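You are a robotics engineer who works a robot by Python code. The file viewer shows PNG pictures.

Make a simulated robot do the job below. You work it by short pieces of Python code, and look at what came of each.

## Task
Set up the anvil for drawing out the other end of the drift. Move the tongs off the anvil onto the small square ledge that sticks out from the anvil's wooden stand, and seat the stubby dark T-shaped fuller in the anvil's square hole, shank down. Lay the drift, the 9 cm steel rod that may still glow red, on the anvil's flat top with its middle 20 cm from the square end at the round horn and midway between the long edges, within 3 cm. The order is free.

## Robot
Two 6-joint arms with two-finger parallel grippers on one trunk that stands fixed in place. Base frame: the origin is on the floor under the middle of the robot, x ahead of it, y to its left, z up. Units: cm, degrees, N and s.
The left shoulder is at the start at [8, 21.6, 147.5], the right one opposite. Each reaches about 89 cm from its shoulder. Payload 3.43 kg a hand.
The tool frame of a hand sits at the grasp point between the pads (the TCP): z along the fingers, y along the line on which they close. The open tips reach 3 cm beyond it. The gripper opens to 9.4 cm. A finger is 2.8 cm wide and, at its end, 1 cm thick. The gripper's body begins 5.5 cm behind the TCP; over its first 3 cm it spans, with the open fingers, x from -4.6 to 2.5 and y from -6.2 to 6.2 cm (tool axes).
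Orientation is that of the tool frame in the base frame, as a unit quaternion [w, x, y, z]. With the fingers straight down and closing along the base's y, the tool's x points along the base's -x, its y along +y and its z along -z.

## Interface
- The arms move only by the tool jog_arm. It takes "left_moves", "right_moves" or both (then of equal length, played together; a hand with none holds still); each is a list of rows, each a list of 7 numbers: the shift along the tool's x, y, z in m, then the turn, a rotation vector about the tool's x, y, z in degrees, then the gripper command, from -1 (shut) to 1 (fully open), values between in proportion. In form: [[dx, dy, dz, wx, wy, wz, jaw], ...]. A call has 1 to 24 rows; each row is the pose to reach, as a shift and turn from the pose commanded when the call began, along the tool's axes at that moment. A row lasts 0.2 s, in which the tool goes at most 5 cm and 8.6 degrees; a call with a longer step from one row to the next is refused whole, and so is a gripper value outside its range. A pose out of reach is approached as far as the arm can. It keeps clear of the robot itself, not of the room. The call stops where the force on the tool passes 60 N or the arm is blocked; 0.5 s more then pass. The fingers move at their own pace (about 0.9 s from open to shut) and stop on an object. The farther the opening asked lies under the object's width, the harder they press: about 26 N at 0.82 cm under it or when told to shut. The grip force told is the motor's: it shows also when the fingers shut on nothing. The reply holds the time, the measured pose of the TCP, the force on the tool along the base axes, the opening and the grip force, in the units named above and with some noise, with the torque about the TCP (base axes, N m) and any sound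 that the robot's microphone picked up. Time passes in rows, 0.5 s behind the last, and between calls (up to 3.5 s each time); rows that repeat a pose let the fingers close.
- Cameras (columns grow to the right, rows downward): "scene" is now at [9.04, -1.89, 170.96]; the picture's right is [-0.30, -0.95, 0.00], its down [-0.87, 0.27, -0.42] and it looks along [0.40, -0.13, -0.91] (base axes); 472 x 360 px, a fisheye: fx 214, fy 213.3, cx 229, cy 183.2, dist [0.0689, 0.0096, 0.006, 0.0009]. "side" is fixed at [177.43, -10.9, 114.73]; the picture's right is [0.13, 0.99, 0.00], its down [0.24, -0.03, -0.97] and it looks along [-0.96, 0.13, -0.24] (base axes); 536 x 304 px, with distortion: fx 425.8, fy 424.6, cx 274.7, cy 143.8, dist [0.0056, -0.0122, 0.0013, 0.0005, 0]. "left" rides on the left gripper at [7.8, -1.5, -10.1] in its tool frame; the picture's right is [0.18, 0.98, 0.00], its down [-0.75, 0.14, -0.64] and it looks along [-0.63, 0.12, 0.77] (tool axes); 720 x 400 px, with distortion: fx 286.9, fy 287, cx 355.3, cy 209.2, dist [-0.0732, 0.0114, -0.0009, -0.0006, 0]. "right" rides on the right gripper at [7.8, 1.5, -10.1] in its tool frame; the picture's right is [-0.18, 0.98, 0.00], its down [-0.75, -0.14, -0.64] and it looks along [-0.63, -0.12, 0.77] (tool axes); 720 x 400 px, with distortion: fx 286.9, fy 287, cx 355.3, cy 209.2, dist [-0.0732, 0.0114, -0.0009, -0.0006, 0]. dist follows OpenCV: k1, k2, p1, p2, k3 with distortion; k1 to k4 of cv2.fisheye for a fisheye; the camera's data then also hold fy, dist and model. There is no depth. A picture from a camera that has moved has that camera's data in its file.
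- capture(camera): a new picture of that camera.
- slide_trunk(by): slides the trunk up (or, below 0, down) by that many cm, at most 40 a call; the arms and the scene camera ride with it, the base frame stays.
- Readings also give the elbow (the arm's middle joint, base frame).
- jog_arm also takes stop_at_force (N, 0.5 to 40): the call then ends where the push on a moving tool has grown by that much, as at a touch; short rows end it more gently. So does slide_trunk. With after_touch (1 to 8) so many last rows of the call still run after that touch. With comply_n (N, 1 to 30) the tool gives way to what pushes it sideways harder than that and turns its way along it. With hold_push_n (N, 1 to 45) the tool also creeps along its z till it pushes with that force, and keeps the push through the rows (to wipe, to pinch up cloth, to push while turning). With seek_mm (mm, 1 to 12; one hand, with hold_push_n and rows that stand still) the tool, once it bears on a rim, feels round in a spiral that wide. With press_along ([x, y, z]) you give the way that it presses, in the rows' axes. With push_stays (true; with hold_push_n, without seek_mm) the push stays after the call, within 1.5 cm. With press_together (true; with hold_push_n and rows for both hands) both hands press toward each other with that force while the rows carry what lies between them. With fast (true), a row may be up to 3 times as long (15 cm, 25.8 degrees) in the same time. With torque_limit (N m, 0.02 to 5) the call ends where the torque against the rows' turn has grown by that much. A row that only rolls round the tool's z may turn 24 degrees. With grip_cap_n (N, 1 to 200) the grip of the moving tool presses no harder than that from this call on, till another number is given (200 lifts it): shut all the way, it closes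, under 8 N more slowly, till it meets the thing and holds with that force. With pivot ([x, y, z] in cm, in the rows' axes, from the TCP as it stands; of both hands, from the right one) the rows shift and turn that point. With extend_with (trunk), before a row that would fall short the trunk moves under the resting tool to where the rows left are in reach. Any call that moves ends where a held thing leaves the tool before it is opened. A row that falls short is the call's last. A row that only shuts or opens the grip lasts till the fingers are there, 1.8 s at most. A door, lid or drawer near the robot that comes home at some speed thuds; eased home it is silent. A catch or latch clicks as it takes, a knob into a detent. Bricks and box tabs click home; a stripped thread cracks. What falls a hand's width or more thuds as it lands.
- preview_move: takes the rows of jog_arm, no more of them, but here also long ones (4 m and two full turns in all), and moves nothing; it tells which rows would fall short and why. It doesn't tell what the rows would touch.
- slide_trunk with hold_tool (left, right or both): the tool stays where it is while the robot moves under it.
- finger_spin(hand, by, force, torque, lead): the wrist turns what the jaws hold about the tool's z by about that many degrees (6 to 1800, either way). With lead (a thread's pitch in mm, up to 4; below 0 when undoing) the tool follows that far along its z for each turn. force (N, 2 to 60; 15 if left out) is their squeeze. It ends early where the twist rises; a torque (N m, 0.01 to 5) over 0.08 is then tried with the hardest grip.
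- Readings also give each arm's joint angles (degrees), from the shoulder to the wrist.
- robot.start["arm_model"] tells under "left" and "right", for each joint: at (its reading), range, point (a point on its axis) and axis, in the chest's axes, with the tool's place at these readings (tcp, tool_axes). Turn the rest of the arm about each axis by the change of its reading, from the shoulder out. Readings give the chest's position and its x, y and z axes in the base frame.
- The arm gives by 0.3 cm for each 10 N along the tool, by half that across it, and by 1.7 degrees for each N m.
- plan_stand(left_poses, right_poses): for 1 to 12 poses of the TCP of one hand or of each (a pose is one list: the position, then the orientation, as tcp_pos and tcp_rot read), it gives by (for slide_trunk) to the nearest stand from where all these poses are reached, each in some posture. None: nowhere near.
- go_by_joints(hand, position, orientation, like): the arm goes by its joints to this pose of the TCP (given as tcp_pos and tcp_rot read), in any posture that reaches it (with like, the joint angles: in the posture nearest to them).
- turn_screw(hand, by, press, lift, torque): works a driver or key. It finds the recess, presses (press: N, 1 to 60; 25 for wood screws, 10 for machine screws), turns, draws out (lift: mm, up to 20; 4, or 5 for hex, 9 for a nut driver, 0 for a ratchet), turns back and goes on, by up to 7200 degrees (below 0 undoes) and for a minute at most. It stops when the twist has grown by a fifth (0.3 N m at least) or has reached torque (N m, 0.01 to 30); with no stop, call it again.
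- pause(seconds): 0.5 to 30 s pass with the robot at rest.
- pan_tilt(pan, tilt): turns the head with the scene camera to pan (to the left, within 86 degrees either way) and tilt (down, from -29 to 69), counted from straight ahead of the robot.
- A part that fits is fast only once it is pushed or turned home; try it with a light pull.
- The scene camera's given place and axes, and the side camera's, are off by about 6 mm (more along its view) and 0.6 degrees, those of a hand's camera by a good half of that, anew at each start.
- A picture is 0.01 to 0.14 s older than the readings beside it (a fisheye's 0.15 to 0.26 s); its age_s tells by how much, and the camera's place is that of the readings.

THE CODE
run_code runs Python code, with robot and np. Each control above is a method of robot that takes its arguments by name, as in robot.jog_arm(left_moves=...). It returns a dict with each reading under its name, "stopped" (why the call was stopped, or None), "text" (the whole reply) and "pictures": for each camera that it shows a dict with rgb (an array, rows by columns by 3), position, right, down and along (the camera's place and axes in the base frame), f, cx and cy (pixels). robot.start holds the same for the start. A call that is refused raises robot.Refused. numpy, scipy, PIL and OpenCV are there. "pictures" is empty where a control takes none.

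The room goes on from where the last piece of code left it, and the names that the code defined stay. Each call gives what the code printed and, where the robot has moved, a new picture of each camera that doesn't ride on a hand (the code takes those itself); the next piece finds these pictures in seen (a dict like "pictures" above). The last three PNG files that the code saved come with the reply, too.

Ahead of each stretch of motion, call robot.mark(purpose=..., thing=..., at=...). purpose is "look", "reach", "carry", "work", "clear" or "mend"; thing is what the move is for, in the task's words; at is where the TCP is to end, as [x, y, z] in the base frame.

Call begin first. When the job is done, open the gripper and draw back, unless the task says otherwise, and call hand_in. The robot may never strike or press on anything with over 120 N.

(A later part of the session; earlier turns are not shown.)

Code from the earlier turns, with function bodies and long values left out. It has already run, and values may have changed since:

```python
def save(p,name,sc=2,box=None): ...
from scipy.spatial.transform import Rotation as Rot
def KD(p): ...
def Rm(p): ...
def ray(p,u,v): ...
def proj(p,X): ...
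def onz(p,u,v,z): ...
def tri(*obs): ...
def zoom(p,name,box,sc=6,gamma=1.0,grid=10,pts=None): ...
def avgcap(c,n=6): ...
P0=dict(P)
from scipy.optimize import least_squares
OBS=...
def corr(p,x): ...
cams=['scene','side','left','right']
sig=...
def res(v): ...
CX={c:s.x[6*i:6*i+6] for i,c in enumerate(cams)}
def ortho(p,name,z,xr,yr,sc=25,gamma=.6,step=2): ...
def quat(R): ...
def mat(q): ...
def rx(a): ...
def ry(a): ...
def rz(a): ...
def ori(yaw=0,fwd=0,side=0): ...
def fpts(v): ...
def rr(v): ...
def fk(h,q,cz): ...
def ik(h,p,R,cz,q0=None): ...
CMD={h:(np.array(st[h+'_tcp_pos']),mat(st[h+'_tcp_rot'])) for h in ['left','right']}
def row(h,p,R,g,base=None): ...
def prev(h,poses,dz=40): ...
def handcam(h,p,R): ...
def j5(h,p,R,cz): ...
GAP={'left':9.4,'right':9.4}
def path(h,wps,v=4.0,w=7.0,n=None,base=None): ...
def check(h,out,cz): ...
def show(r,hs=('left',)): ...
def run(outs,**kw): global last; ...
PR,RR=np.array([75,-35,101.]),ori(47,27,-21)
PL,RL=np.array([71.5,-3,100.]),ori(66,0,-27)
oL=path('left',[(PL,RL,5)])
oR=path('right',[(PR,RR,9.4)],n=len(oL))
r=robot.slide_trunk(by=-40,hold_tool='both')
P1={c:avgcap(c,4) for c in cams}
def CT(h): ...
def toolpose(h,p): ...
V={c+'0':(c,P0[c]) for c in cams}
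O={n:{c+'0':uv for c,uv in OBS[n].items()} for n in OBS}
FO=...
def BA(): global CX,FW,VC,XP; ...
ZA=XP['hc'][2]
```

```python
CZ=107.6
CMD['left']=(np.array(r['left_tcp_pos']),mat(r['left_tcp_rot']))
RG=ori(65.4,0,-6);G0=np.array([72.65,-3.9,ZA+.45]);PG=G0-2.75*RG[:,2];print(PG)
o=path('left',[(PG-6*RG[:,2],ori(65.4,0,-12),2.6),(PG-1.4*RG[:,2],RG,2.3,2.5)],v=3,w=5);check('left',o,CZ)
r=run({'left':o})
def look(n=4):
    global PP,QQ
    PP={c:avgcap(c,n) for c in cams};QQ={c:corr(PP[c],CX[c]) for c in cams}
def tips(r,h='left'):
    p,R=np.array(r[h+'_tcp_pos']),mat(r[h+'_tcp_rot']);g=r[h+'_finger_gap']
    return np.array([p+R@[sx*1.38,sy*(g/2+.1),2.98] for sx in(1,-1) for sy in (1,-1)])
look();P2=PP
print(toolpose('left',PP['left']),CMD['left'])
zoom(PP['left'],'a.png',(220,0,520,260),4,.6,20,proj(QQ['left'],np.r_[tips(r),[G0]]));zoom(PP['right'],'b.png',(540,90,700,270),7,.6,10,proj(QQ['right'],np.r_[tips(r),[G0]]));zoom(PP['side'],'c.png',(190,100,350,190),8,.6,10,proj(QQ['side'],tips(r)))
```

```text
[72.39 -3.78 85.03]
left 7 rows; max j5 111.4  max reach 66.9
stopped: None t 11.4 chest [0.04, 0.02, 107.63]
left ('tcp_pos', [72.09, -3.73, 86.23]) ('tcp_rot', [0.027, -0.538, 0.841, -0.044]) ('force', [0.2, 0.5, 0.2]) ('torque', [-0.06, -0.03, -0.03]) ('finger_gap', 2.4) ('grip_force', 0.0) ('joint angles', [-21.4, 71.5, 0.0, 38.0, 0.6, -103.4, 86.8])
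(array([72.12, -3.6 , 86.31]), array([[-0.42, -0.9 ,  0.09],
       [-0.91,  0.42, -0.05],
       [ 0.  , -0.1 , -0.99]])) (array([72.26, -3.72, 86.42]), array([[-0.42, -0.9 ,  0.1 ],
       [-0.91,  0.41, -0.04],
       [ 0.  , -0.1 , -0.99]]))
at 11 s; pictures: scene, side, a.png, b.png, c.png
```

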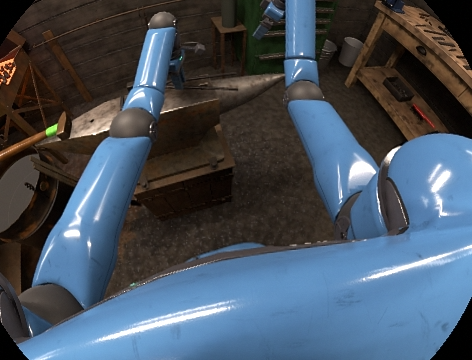

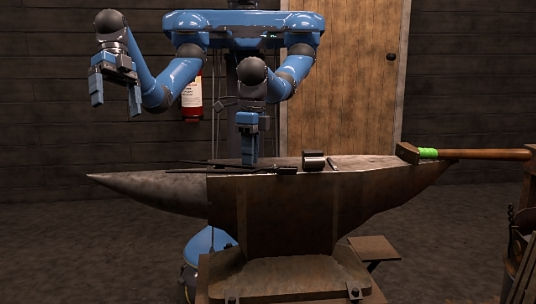

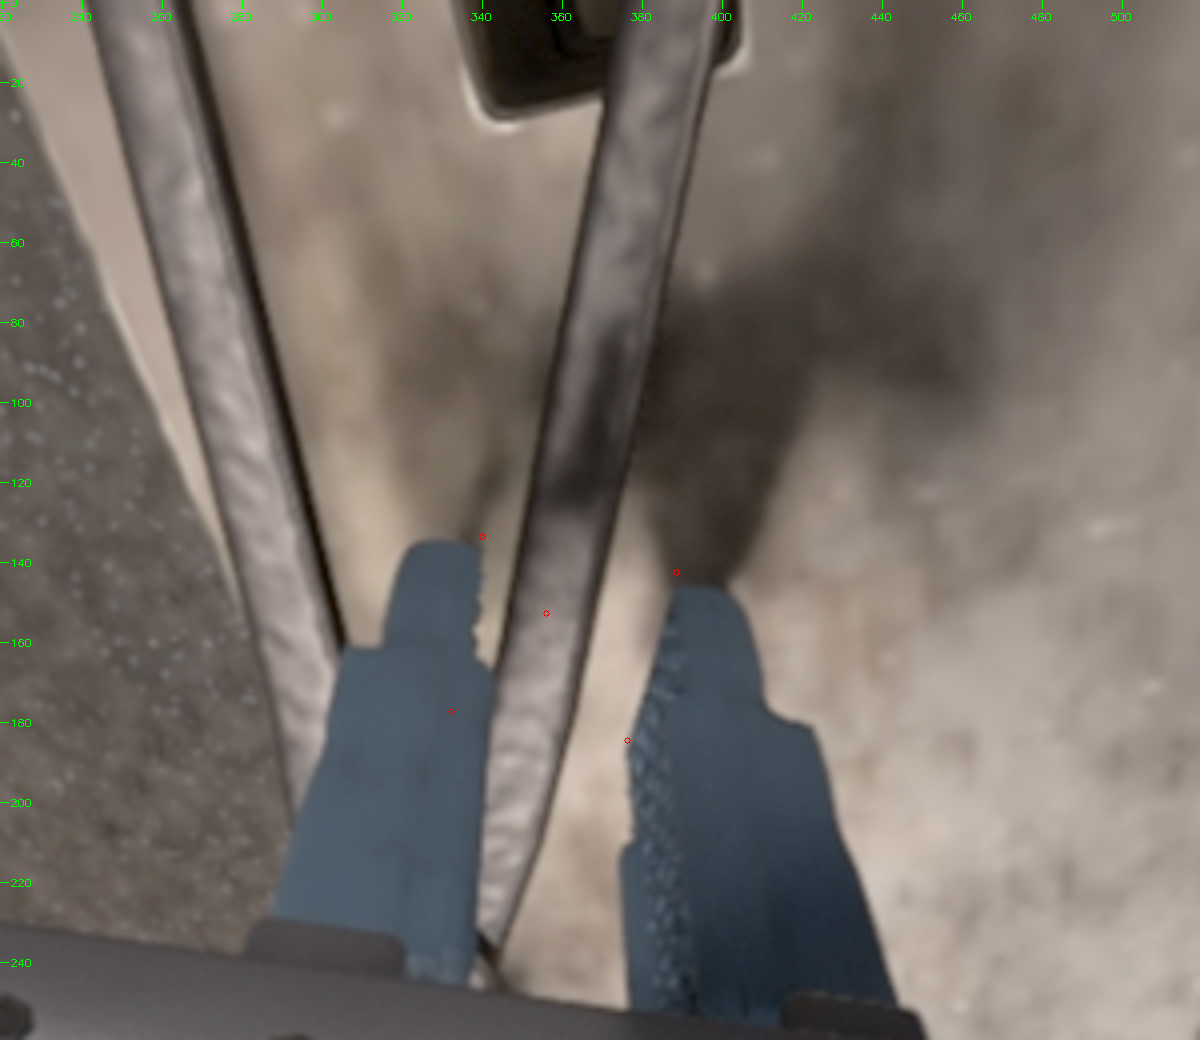

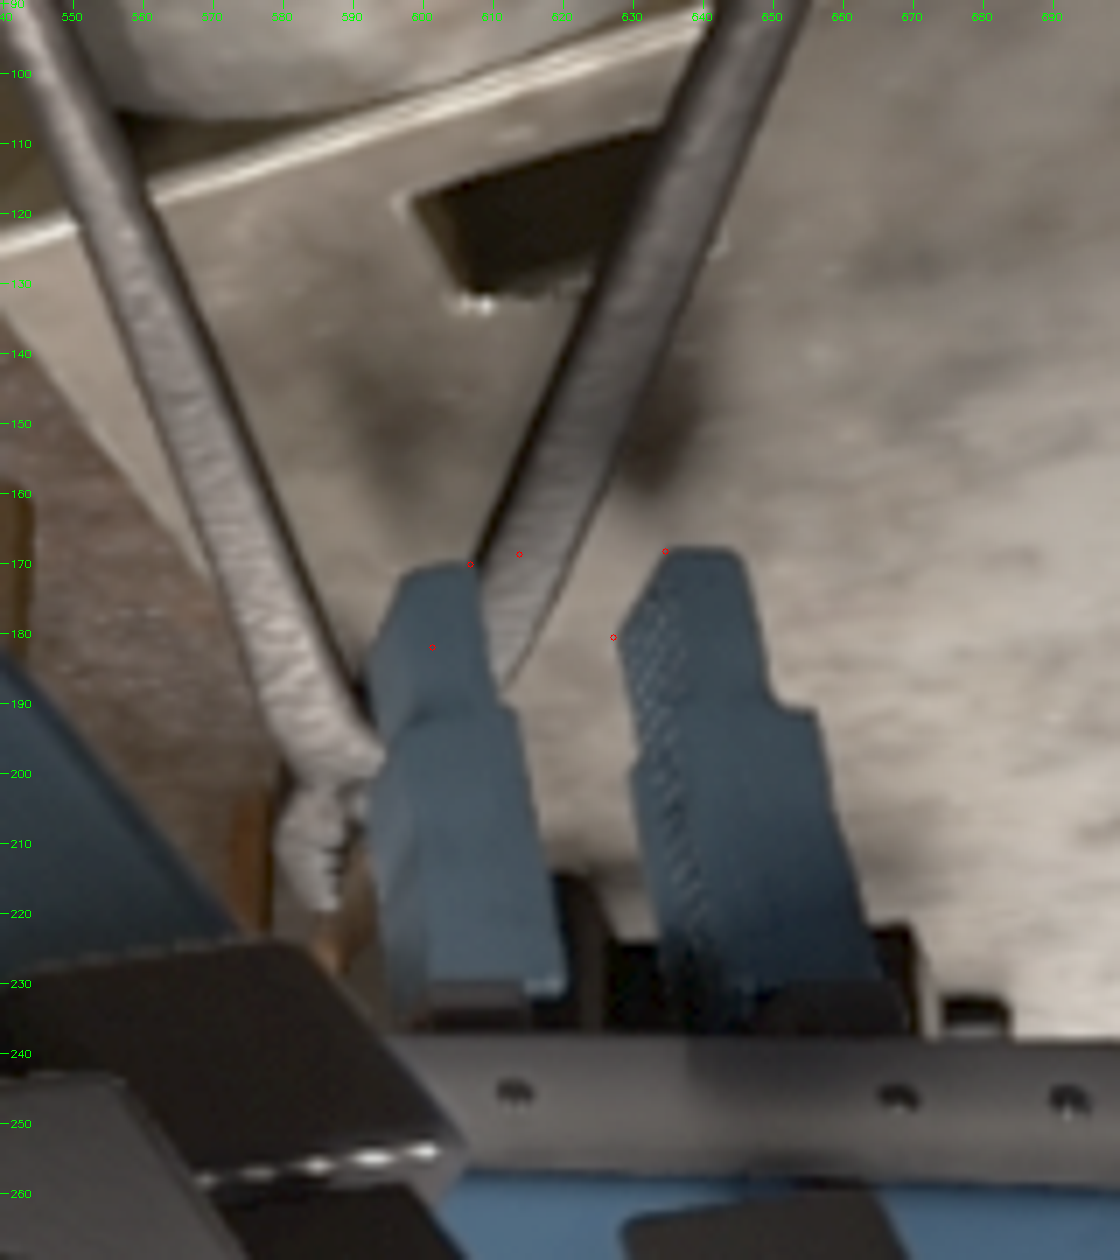

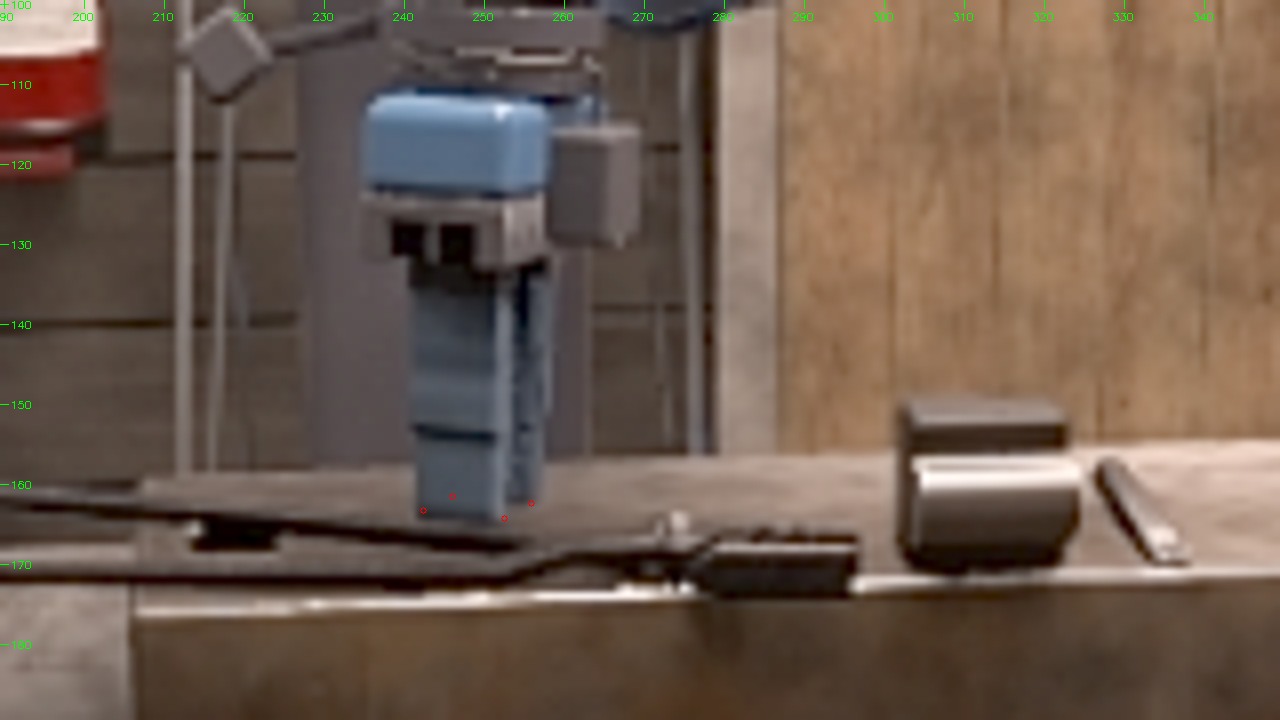

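```python
def line(h,p1,n,R=None,g=None):
    p0,R0=CMD[h];R=R0 if R is None else R;g=GAP[h] if g is None else g;rv=Rot.from_matrix(R0.T@R).as_rotvec()
    return [(p0+(np.array(p1)-p0)*(i+1)/n,R0@Rot.from_rotvec(rv*(i+1)/n).as_matrix(),g) for i in range(n)]
r=run({'left':line('left',PG+[.13,-.06,-.1],5)},stop_at_force=3)
zt=r['left_tcp_pos'][2]
if zt<85.2:
    r=run({'left':[(*CMD['left'],0)]})
look()
zoom(PP['left'],'a.png',(220,0,520,260),4,.6,20);zoom(PP['right'],'b.png',(540,90,700,270),7,.6,10);zoom(PP['side'],'c.png',(150,100,350,190),7,.6,10)
```

```text
stopped: stopped in row 5 (left hand): the force on the tool changed by as much as was asked; the commanded pose now lies on the row's line, as far along as the tool got t 13.1 chest [0.01, 0.02, 107.62]
left ('tcp_pos', [72.35, -3.91, 85.21]) ('tcp_rot', [0.027, -0.538, 0.841, -0.044]) ('force', [-0.4, 0.4, 1.2]) ('torque', [0.03, 0.01, 0.04]) ('finger_gap', 2.4) ('grip_force', 0.0) ('joint angles', [-21.4, 71.8, 0.0, 35.2, 0.6, -101.0, 86.7])
at 13 s; pictures: scene, side, a.png, b.png, c.png
```

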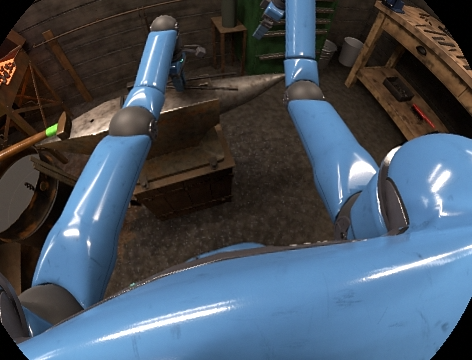

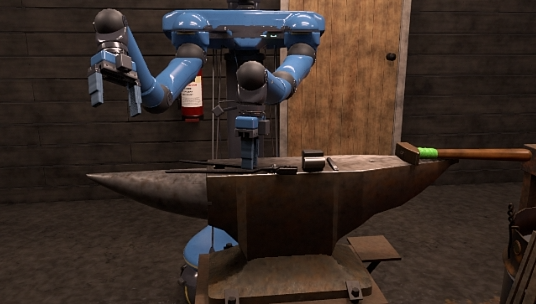

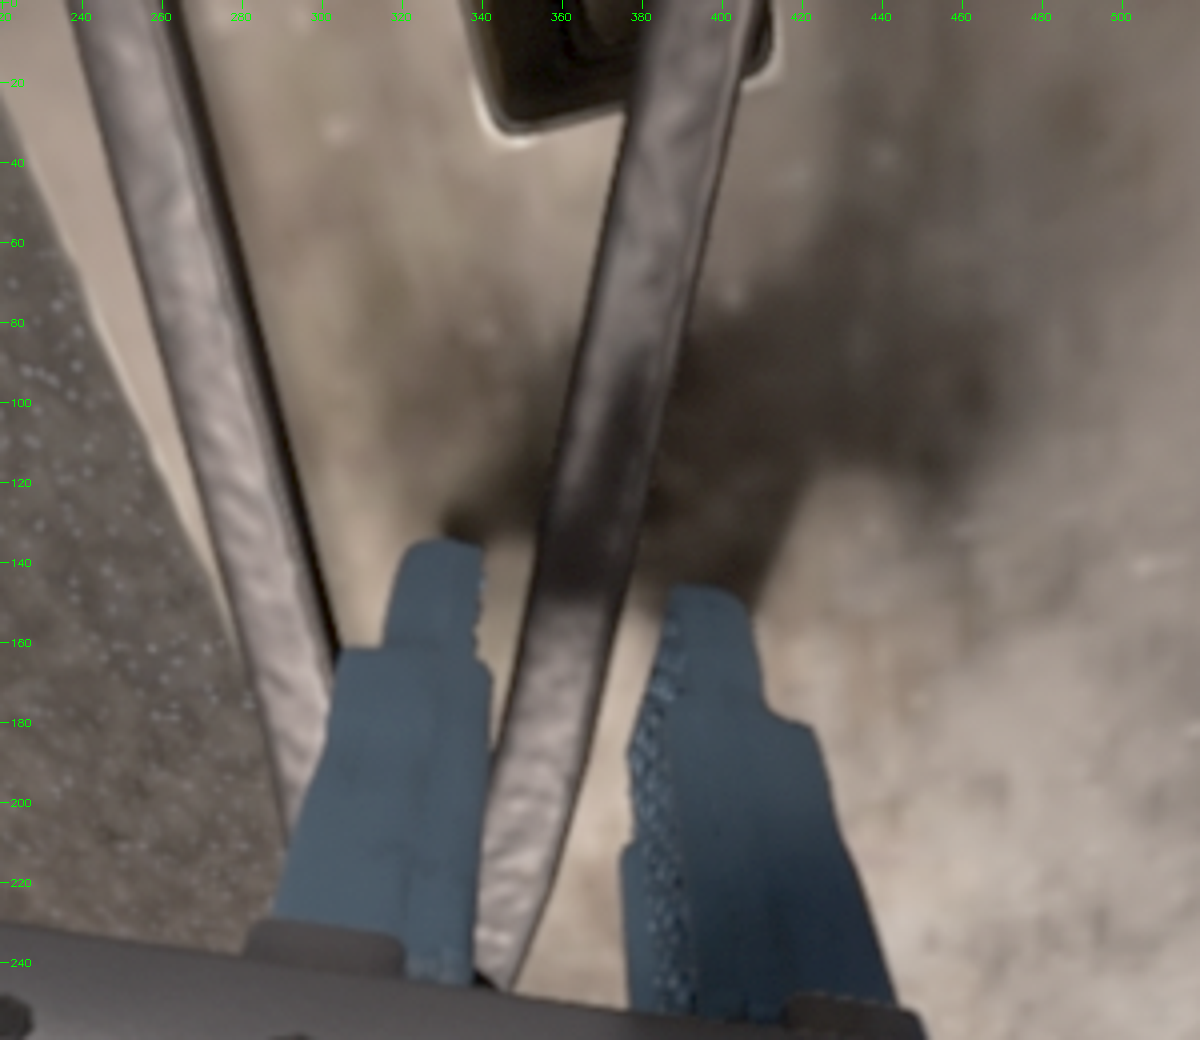

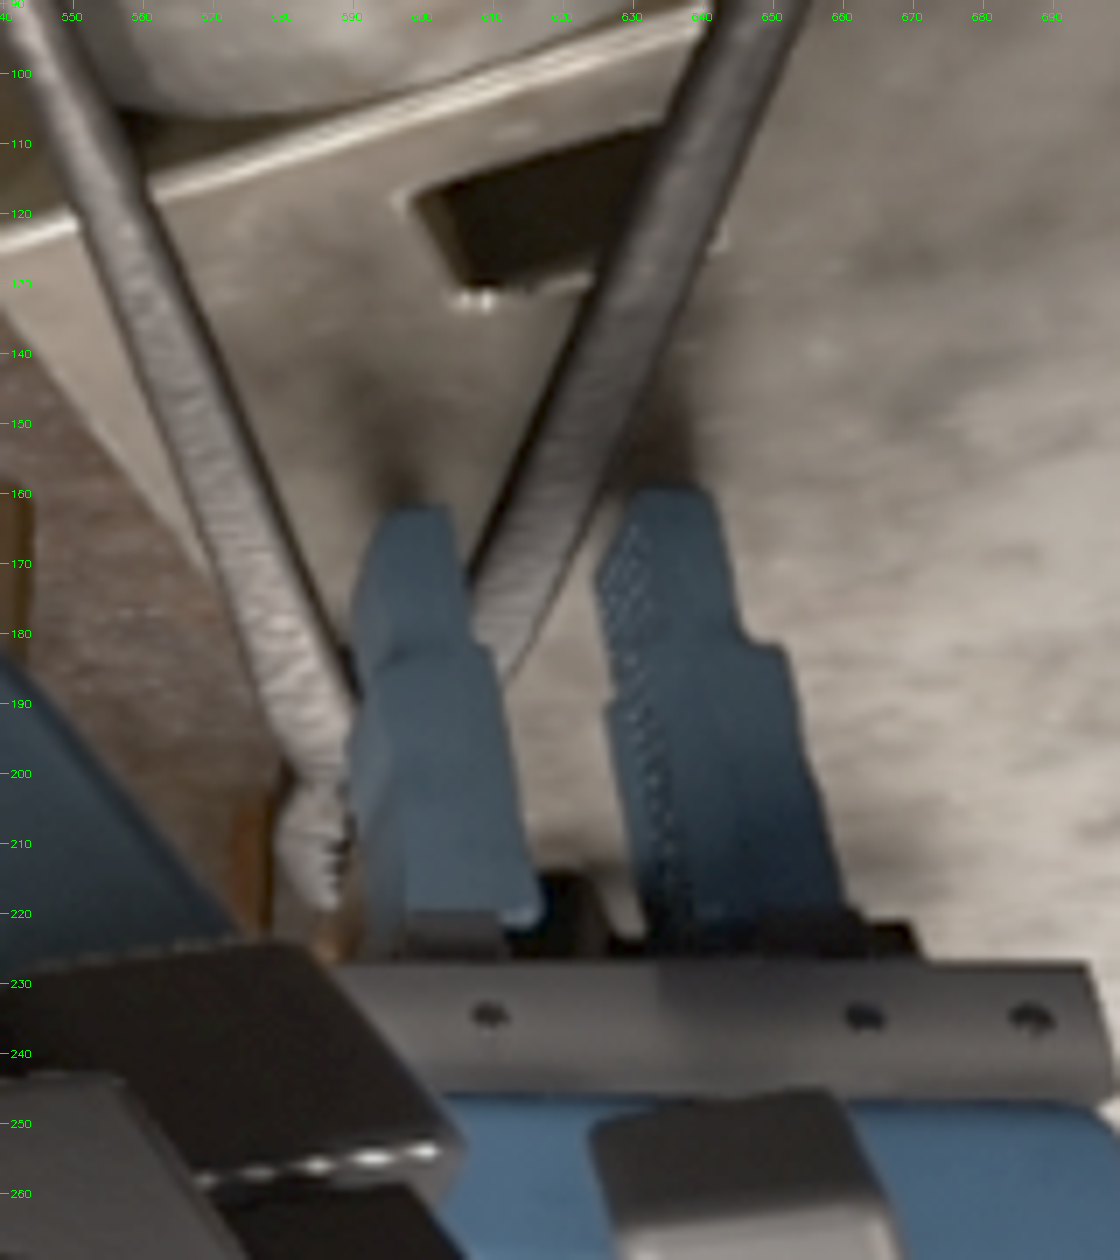

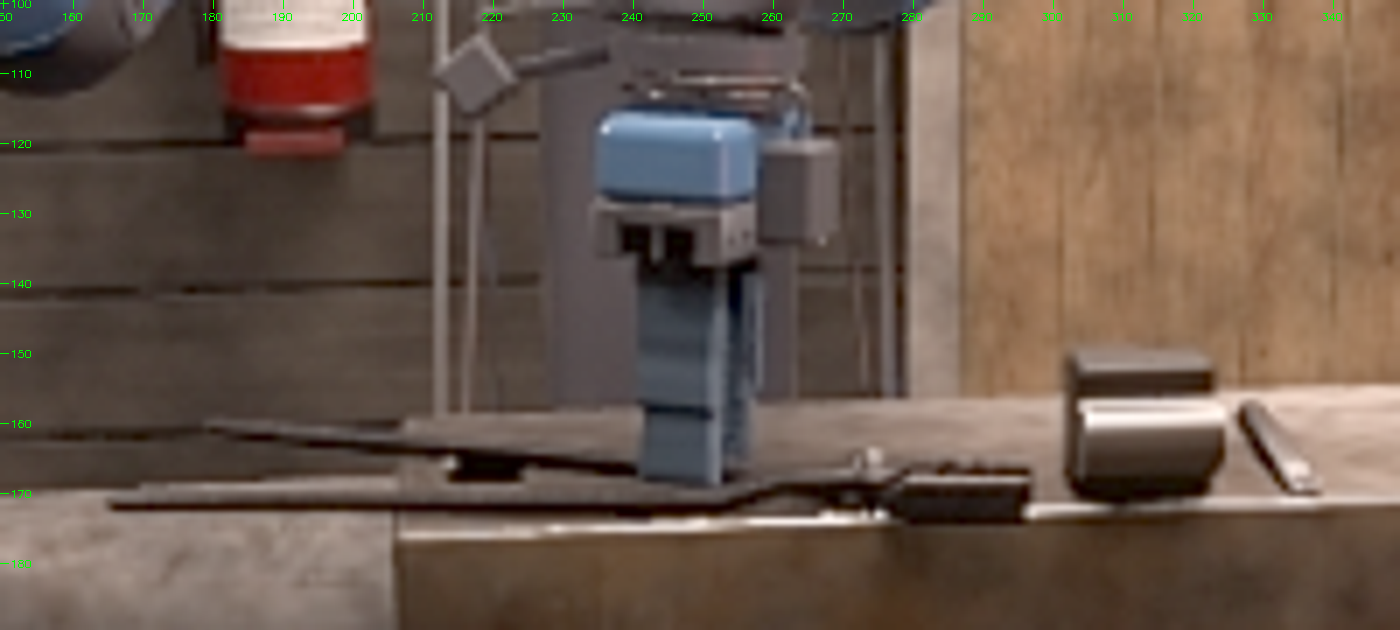

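```python
P3=PP
print(toolpose('left',PP['left']))
p0=toolpose('left',PP['left'])[0];CMD['left']=(p0,RG)
o=line('left',p0+[0,0,-.14],2,g=0);o+=[o[-1]]*2
r=run({'left':o})
if r['left_finger_gap']>.6:
    robot.mark(purpose='carry',thing='tongs',at=[55.6,39,51.5])
    o=path('left',[(p0+[-.5,0,3],ori(65.4,0,-7.5),0)],v=1)
    r=run({'left':o})
look()
zoom(PP['left'],'a.png',(220,0,520,260),4,.6,20);zoom(PP['right'],'b.png',(500,0,720,270),5,.6,10);zoom(PP['side'],'c.png',(150,100,350,190),7,.6,10)
```

```text
(array([72.49, -3.75, 85.25]), array([[-0.42, -0.9 ,  0.09],
       [-0.91,  0.42, -0.05],
       [ 0.  , -0.11, -0.99]]))
stopped: None t 14.4 chest [-0.03, -0.06, 107.55]
left ('tcp_pos', [72.37, -3.92, 85.19]) ('tcp_rot', [0.027, -0.539, 0.841, -0.044]) ('force', [-0.4, -1.2, 2.4]) ('torque', [0.03, 0.12, 0.06]) ('finger_gap', 1.34) ('grip_force', 25.9) ('joint angles', [-21.4, 72.1, 0.0, 34.6, 0.6, -100.8, 86.8])
stopped: None t 15.9 chest [0.05, 0.01, 107.63]
left ('tcp_pos', [71.87, -3.79, 88.32]) ('tcp_rot', [0.032, -0.538, 0.84, -0.057]) ('force', [0.1, -0.2, -4.2]) ('torque', [0.02, 0.12, 0.01]) ('finger_gap', 1.34) ('grip_force', 25.6) ('joint angles', [-21.4, 70.7, 0.0, 43.3, 0.9, -106.4, 87.0])
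at 16 s; pictures: scene, side, a.png, b.png, c.png
```

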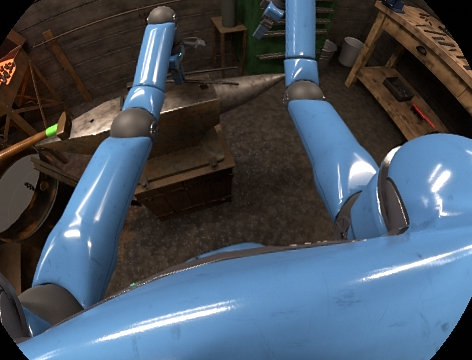

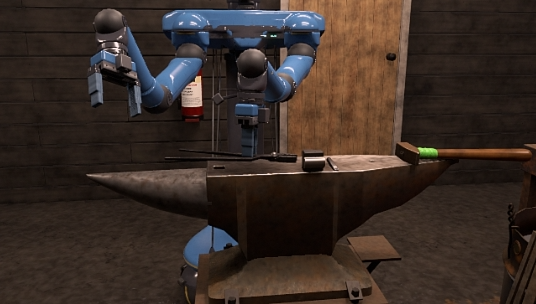

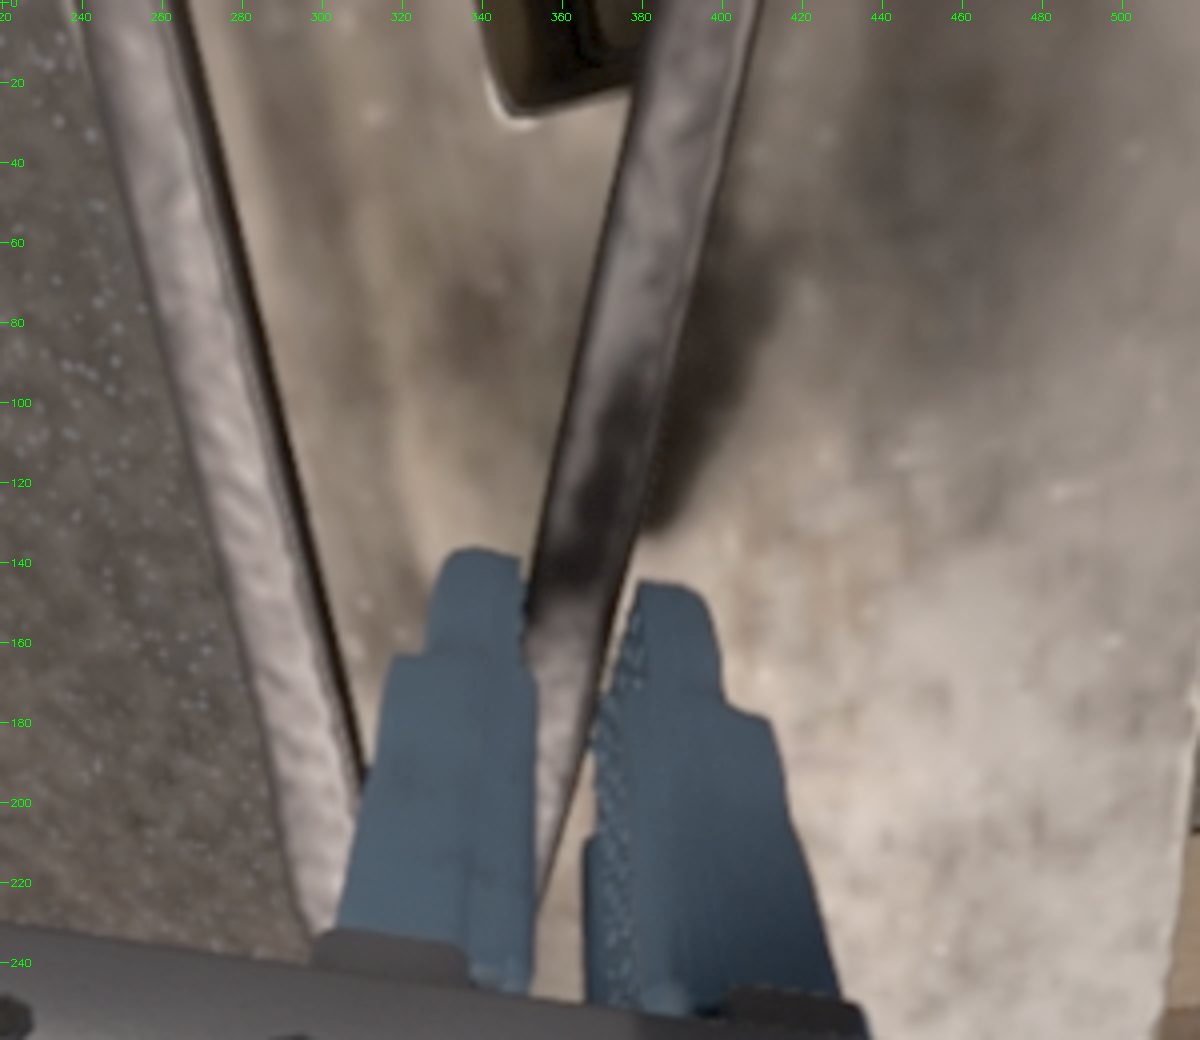

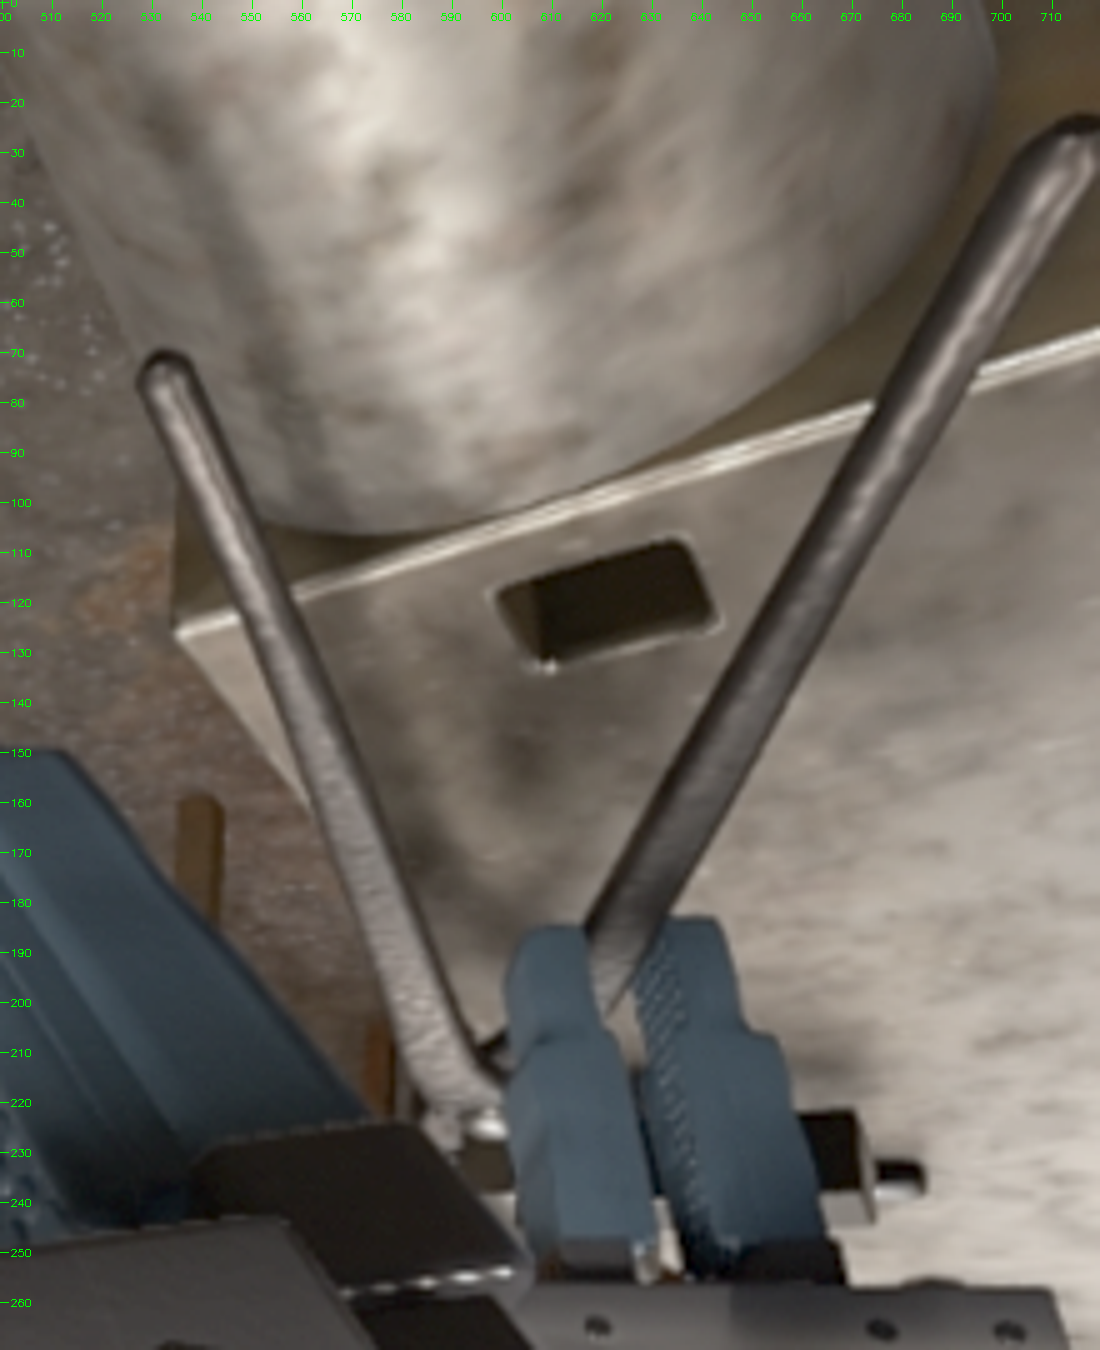

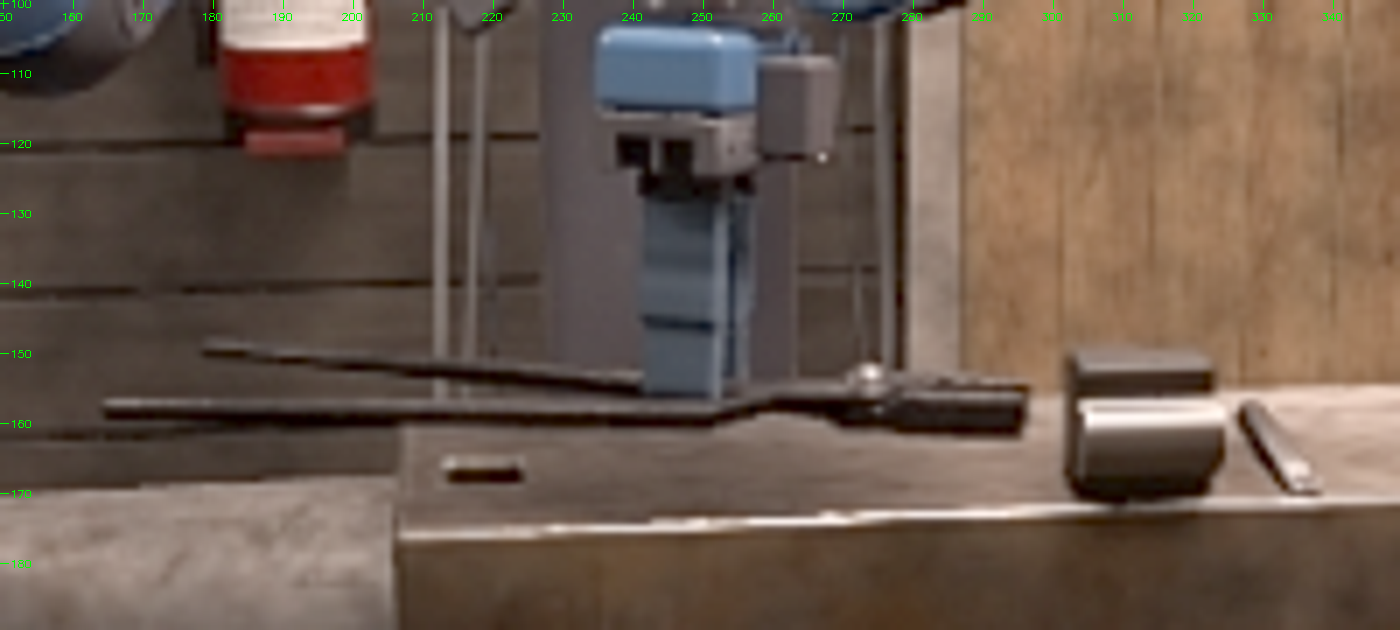

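```python
P4=PP;ZA=82.0
pg=np.array([72.43,-3.85,85.19])
segs=[((64.4,-22.4),(75.5,1)),((73.8,-25),(77,0)),((76.2,2),(78.7,7.3)),((75,3),(76.5,7.9))]
TG=np.array([np.r_[np.array(a)+(np.array(b)-a)*t,82.0] for a,b in segs for t in np.linspace(0,1,12)]);TGt=(TG-pg)@RG
BOX={'anvil':([62.4,-45,48],[77.4,55,82]),'fuller':([69.5,9.5,82],[79.5,14.7,87]),'hammer':([62,36,82],[77,72,86]),'foot':([54,-16,48],[83,28.5,53])}
def bd(X,b): return np.linalg.norm(np.maximum(0,np.maximum(np.array(b[0])-X,X-np.array(b[1]))),axis=-1)
HB=np.array([[x,y,z] for x in(-4.6,2.5) for y in (-6.2,0,6.2) for z in(-5.5,-11)]+[[x,y,3] for x in(-1.4,1.4) for y in (-2,2)]+[[10,-1.5,-11]]+[[4*np.cos(a),4*np.sin(a),z] for a in np.arange(0,6.2,.8) for z in(-15,-22)])
wp=[([66.5,-1,91],ori(62,2,-22),0),([57.5,10,88.5],ori(54,12,-26),0),([51,24,76],ori(38,16,-17),0),([51.5,35,62],ori(23,6,-8),0),([54.9,39.2,54],ori(18,0,-6),0,2.6)]
o=path('left',wp,v=3.6,w=6);a=check('left',o,CZ);q=r['left_joint angles']
for (p,R,g),aa in zip(o,a):
    X=p+TGt@R.T;Hh=p+HB@R.T;q,e=ik('left',p,R,CZ,q);J=fk('left',q,CZ)[2]
    arm=np.array([J[i]+(J[j]-J[i])*t for i,j in((1,3),(3,5)) for t in np.linspace(0,1,15)])
    print(p,aa,'tongs',np.array([bd(X,b).min() for b in BOX.values()]),'hand',round(min(bd(Hh,b).min() for b in BOX.values()),1),'arm',np.linalg.norm(X[:,None]-arm,axis=2).min().round(1),'zmin',X[:,2].min().round(1))
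print(robot.preview_move(left_moves=[row('left',*x) for x in o[:24]])['text'])
```

```text
left 23 rows; max j5 125.6  max reach 64.5
[71.25 -3.55 88.84] [108.71  64.48] tongs [ 3.59  1.42 27.92 32.59] hand 3.5 arm 23.3 zmin 85.6
[69.57 -2.86 89.99] [112.43  60.78] tongs [ 4.76  0.91 27.42 33.77] hand 4.6 arm 23.0 zmin 86.7
[67.42 -1.61 90.9 ] [115.21  56.55] tongs [ 5.61  0.82 26.41 34.55] hand 5.4 arm 22.6 zmin 87.4
[65.21  0.04 90.93] [117.98  53.06] tongs [ 5.61  1.1  24.88 34.14] hand 5.3 arm 22.2 zmin 87.1
[62.83  2.53 90.53] [120.7   49.31] tongs [ 5.26  1.44 22.43 32.88] hand 4.9 arm 21.8 zmin 85.9
[60.49  5.5  89.85] [122.87  45.6 ] tongs [ 5.    2.31 19.47 31.34] hand 4.7 arm 21.3 zmin 84.3
[58.43  8.5  89.  ] [124.36  42.42] tongs [ 4.79  4.6  16.51 29.95] hand 5.0 arm 20.9 zmin 82.7
[56.8  11.16 88.  ] [125.36  40.14] tongs [ 4.43  6.73 13.96 28.91] hand 4.9 arm 20.6 zmin 81.3
[55.21 13.71 86.4 ] [125.59  38.32] tongs [ 3.49  8.42 11.61 27.58] hand 4.6 arm 20.3 zmin 79.3
[53.7  16.23 84.26] [124.83  36.97] tongs [ 2.11 10.46  9.42 26.03] hand 5.2 arm 20.2 zmin 76.8
[52.4  18.71 81.78] [123.08  36.26] tongs [ 0.26 12.54  7.46 24.21] hand 6.5 arm 20.2 zmin 74.0
[51.46 21.13 79.14] [120.51  36.29] tongs [ 0.7  14.83  6.37 21.97] hand 7.5 arm 20.3 zmin 71.1
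[51.02 23.49 76.55] [117.47  37.09] tongs [ 0.74 17.16  6.7  19.62] hand 7.2 arm 20.4 zmin 68.3
[51.01 25.83 73.99] [114.53  38.65] tongs [ 0.34 19.54  8.12 17.29] hand 6.5 arm 20.4 zmin 65.8
[51.07 28.24 71.18] [112.33  40.92] tongs [ 0.   22.38 10.82 14.83] hand 6.3 arm 19.9 zmin 63.4
[51.16 30.58 68.26] [110.57  43.65] tongs [ 0.   25.5  14.22 12.2 ] hand 5.9 arm 19.5 zmin 61.2
[51.28 32.72 65.4 ] [108.86  46.55] tongs [ 0.   28.64 17.71  9.43] hand 5.6 arm 19.4 zmin 59.2
[51.44 34.53 62.76] [106.87  49.29] tongs [ 0.   31.52 20.92  6.92] hand 5.2 arm 19.9 zmin 57.3
[51.75 35.96 60.4 ] [104.45  51.75] tongs [ 0.   33.97 23.69  5.25] hand 4.8 arm 20.8 zmin 55.6
[52.49 37.22 58.2 ] [101.61  54.42] tongs [ 0.   36.09 26.27  4.16] hand 4.0 arm 21.9 zmin 53.9
[53.54 38.29 56.15] [98.34 57.17] tongs [ 0.   37.89 28.69  4.14] hand 2.9 arm 23.1 zmin 52.4
[54.47 38.96 54.64] [95.48 59.27] tongs [ 0.   39.12 30.44  4.21] hand 1.9 arm 23.8 zmin 51.3
[54.9 39.2 54. ] [94.13 60.17] tongs [ 0.   39.59 31.19  4.17] hand 1.4 arm 23.8 zmin 50.8
left hand would fall short: row 4, 5, 6, 7, 8, 9, 10, 11, 12, 13, 14, 15, 16, 17, 18 (row 4: joint 5 at its end (1 is at the shoulder); short by 2.6 cm and 2.0 degrees; another posture of the arm reaches the last pose; with extend_with the robot looks for a place from which the rows are in reach)
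at 16 s; pictures: scene, side
```

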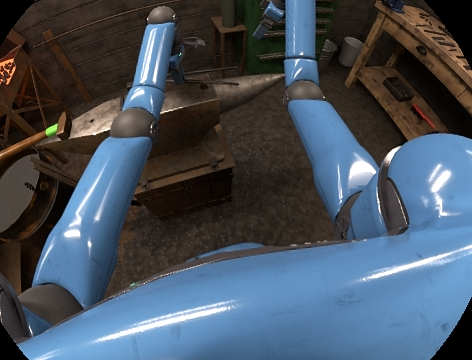

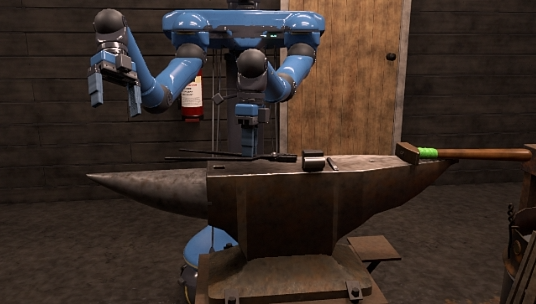

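```python
from scipy.spatial import cKDTree
AV=[]
for y in np.arange(-45,54,.7):
    xn=np.interp(y,[-45,-30,-15,27,54],[70,65,62.4,62.4,69.3]);zb=np.interp(y,[-45,-15,-6,19,29,37,44,54],[80,69,55,55,67,70,74,81])
    for z in np.arange(zb,82,.7): AV.append((xn,y,z))
    for x in np.arange(xn,139.8-xn+.1,.7): AV+=[(x,y,82),(x,y,zb)]
AT=cKDTree(AV)
def report(o,obj,q):
    a=check('left',o,CZ)
    for (p,R,g),aa in zip(o,a):
        X=p+obj@R.T;Hh=p+HB@R.T;q,e=ik('left',p,R,CZ,q);J=fk('left',q,CZ)[2]
        arm=np.array([J[i]+(J[j]-J[i])*t for i,j in((1,3),(3,5)) for t in np.linspace(0,1,15)])
        print(p.round(1),aa.round(),'obj',np.array([AT.query(X)[0].min()]+[bd(X,BOX[b]).min() for b in ['fuller','hammer','foot']]).round(1),'hand',np.array([AT.query(Hh)[0].min()]+[bd(Hh,BOX[b]).min() for b in ['fuller','hammer','foot']]).round(1),'arm',AT.query(arm)[0].min().round(1),'zmin',X[:,2].min().round(1),q.round())
    print(robot.preview_move(left_moves=[row('left',*x) for x in o[:24]])['text'])
wp=[([65.5,-4.2,88.8],ori(66,0,-21),0),([56.5,-1,85.5],ori(68,0,-35),0),([52.5,12,74],ori(64,4,-26),0),([52.3,28,64],ori(50,4,-14),0),([53.7,37,58],ori(29,1,-7.5),0),([54.95,39.1,54],ori(20,0,-6),0,2.6)]
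o=path('left',wp,v=3.6,w=6);report(o,TGt,r['left_joint angles'])
```

```text
left 23 rows; max j5 114.6  max reach 64.6
[71.1 -3.9 88.5] [109.  65.] obj [ 3.2  1.8 28.3 32.2] hand [ 3.2  9.1 33.5 32.2] arm 22.4 zmin 85.2 [ -22.   67.    0.   51.    0. -109.   88.]
[68.9 -4.1 88.7] [112.  61.] obj [ 3.4  2.1 28.6 32.4] hand [ 3.3 10.  33.5 32.3] arm 21.6 zmin 85.4 [ -23.   60.    0.   66.    0. -112.   89.]
[66.  -4.2 88.8] [114.  56.] obj [ 3.4  2.2 28.7 32.4] hand [ 3.3 11.7 33.4 32.3] arm 21.8 zmin 85.4 [ -24.   53.    0.   82.    0. -114.   90.]
[62.6 -3.8 88.4] [115.  51.] obj [ 3.   2.4 28.4 32. ] hand [ 2.8 12.6 33.1 31.8] arm 22.8 zmin 85.0 [ -25.   45.    0.   96.   -1. -115.   91.]
[59.  -2.6 87.1] [113.  46.] obj [ 1.7  3.6 27.3 30.7] hand [ 3.3 13.6 32.5 30.5] arm 24.5 zmin 83.7 [ -26.   36.    0.  109.   -2. -113.   92.]
[56.5 -1.  85.5] [111.  42.] obj [ 0.8  5.9 25.8 29.2] hand [ 3.2 13.5 31.8 28.9] arm 25.7 zmin 82.2 [ -26.   30.    0.  117.   -2. -111.   92.]
[55.3  0.8 83.8] [111.  41.] obj [ 0.1  7.2 24.  27.5] hand [ 3.5 12.8 30.6 27.1] arm 25.7 zmin 80.5 [ -25.   26.    0.  120.   -2. -111.   91.]
[54.2  3.2 81.5] [111.  40.] obj [ 1.2  8.6 21.9 25.4] hand [ 4.6 12.3 28.9 24.9] arm 25.0 zmin 78.4 [ -22.   22.    0.  122.   -1. -111.   89.]
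[53.4  6.  79. ] [110.  39.] obj [ 2.  10.6 19.8 23.1] hand [ 5.5 12.2 26.6 22.4] arm 23.9 zmin 75.5 [ -19.   18.    0.  123.   -0. -110.   86.]
[52.8  8.9 76.5] [109.  39.] obj [ 2.5 13.2 17.9 20.5] hand [ 5.9 12.5 24.2 19.9] arm 22.7 zmin 72.6 [ -15.   14.    0.  123.    1. -109.   82.]
[52.5 11.8 74.2] [108.  39.] obj [ 2.7 15.  16.6 18.2] hand [ 5.4 12.5 21.9 17.7] arm 21.4 zmin 70.1 [ -11.   12.    0.  122.    3. -108.   78.]
[52.4 14.7 72.1] [107.  40.] obj [ 2.6 16.7 15.9 16.1] hand [ 5.1 12.6 19.7 15.7] arm 20.1 zmin 67.9 [  -7.   11.    0.  121.    4. -107.   73.]
[52.4 17.7 70.2] [107.  41.] obj [ 2.6 18.6 15.8 14.2] hand [ 4.8 13.5 17.  13.8] arm 18.8 zmin 65.8 [  -2.   10.    0.  118.    6. -106.   67.]
[52.3 20.9 68.3] [106.  43.] obj [ 3.1 20.8 16.4 12.3] hand [ 4.5 15.2 14.4 12. ] arm 17.6 zmin 63.8 [   2.    9.    0.  115.    7. -106.   60.]
[52.3 24.  66.5] [106.  44.] obj [ 4.4 23.  17.7 10.5] hand [ 4.2 17.1 12.1 10.3] arm 16.4 zmin 62.0 [   7.   10.    0.  112.    8. -106.   52.]
[52.3 26.8 64.7] [105.  46.] obj [ 5.4 25.4 19.4  8.7] hand [ 4.  18.7 10.6  8.6] arm 15.5 zmin 60.3 [  11.   10.    0.  108.    9. -105.   45.]
[52.3 29.5 63.1] [105.  48.] obj [ 6.8 27.8 21.1  7.1] hand [ 4.2 20.5  9.9  7.5] arm 15.0 zmin 58.7 [  14.   12.    0.  104.    9. -105.   37.]
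[52.6 32.1 61.6] [104.  50.] obj [ 8.5 30.1 22.8  5.7] hand [ 4.2 22.1  9.3  6.1] arm 14.6 zmin 57.4 [  17.   14.    0.   98.    9. -104.   28.]
[53.1 34.6 60.1] [104.  53.] obj [10.3 32.4 24.5  4.1] hand [ 4.3 23.7  7.8  5.6] arm 13.9 zmin 56.2 [  20.   16.    0.   92.    8. -103.   19.]
[53.6 36.5 58.5] [102.  55.] obj [12.2 34.7 26.4  3. ] hand [ 4.6 25.2  6.7  6. ] arm 13.2 zmin 54.9 [  21.   19.    0.   85.    8. -102.   11.]
[54.1 38.  56.6] [99. 57.] obj [14.  36.9 28.5  2.8] hand [ 4.3 26.6  6.4  6.8] arm 12.5 zmin 53.2 [ 22.  21.   0.  79.   7. -99.   4.]
[54.7 38.8 54.8] [96. 59.] obj [15.4 38.7 30.3  3.5] hand [ 4.6 27.3  6.9  7.6] arm 11.8 zmin 51.6 [ 23.  23.   0.  72.   6. -96.  -0.]
[55.  39.1 54. ] [94. 60.] obj [16.1 39.5 31.2  3.8] hand [ 5.  27.4  7.3  8. ] arm 11.4 zmin 50.8 [ 23.  24.   0.  70.   6. -94.  -2.]
every row is in reach
at 16 s; pictures: scene, side
```

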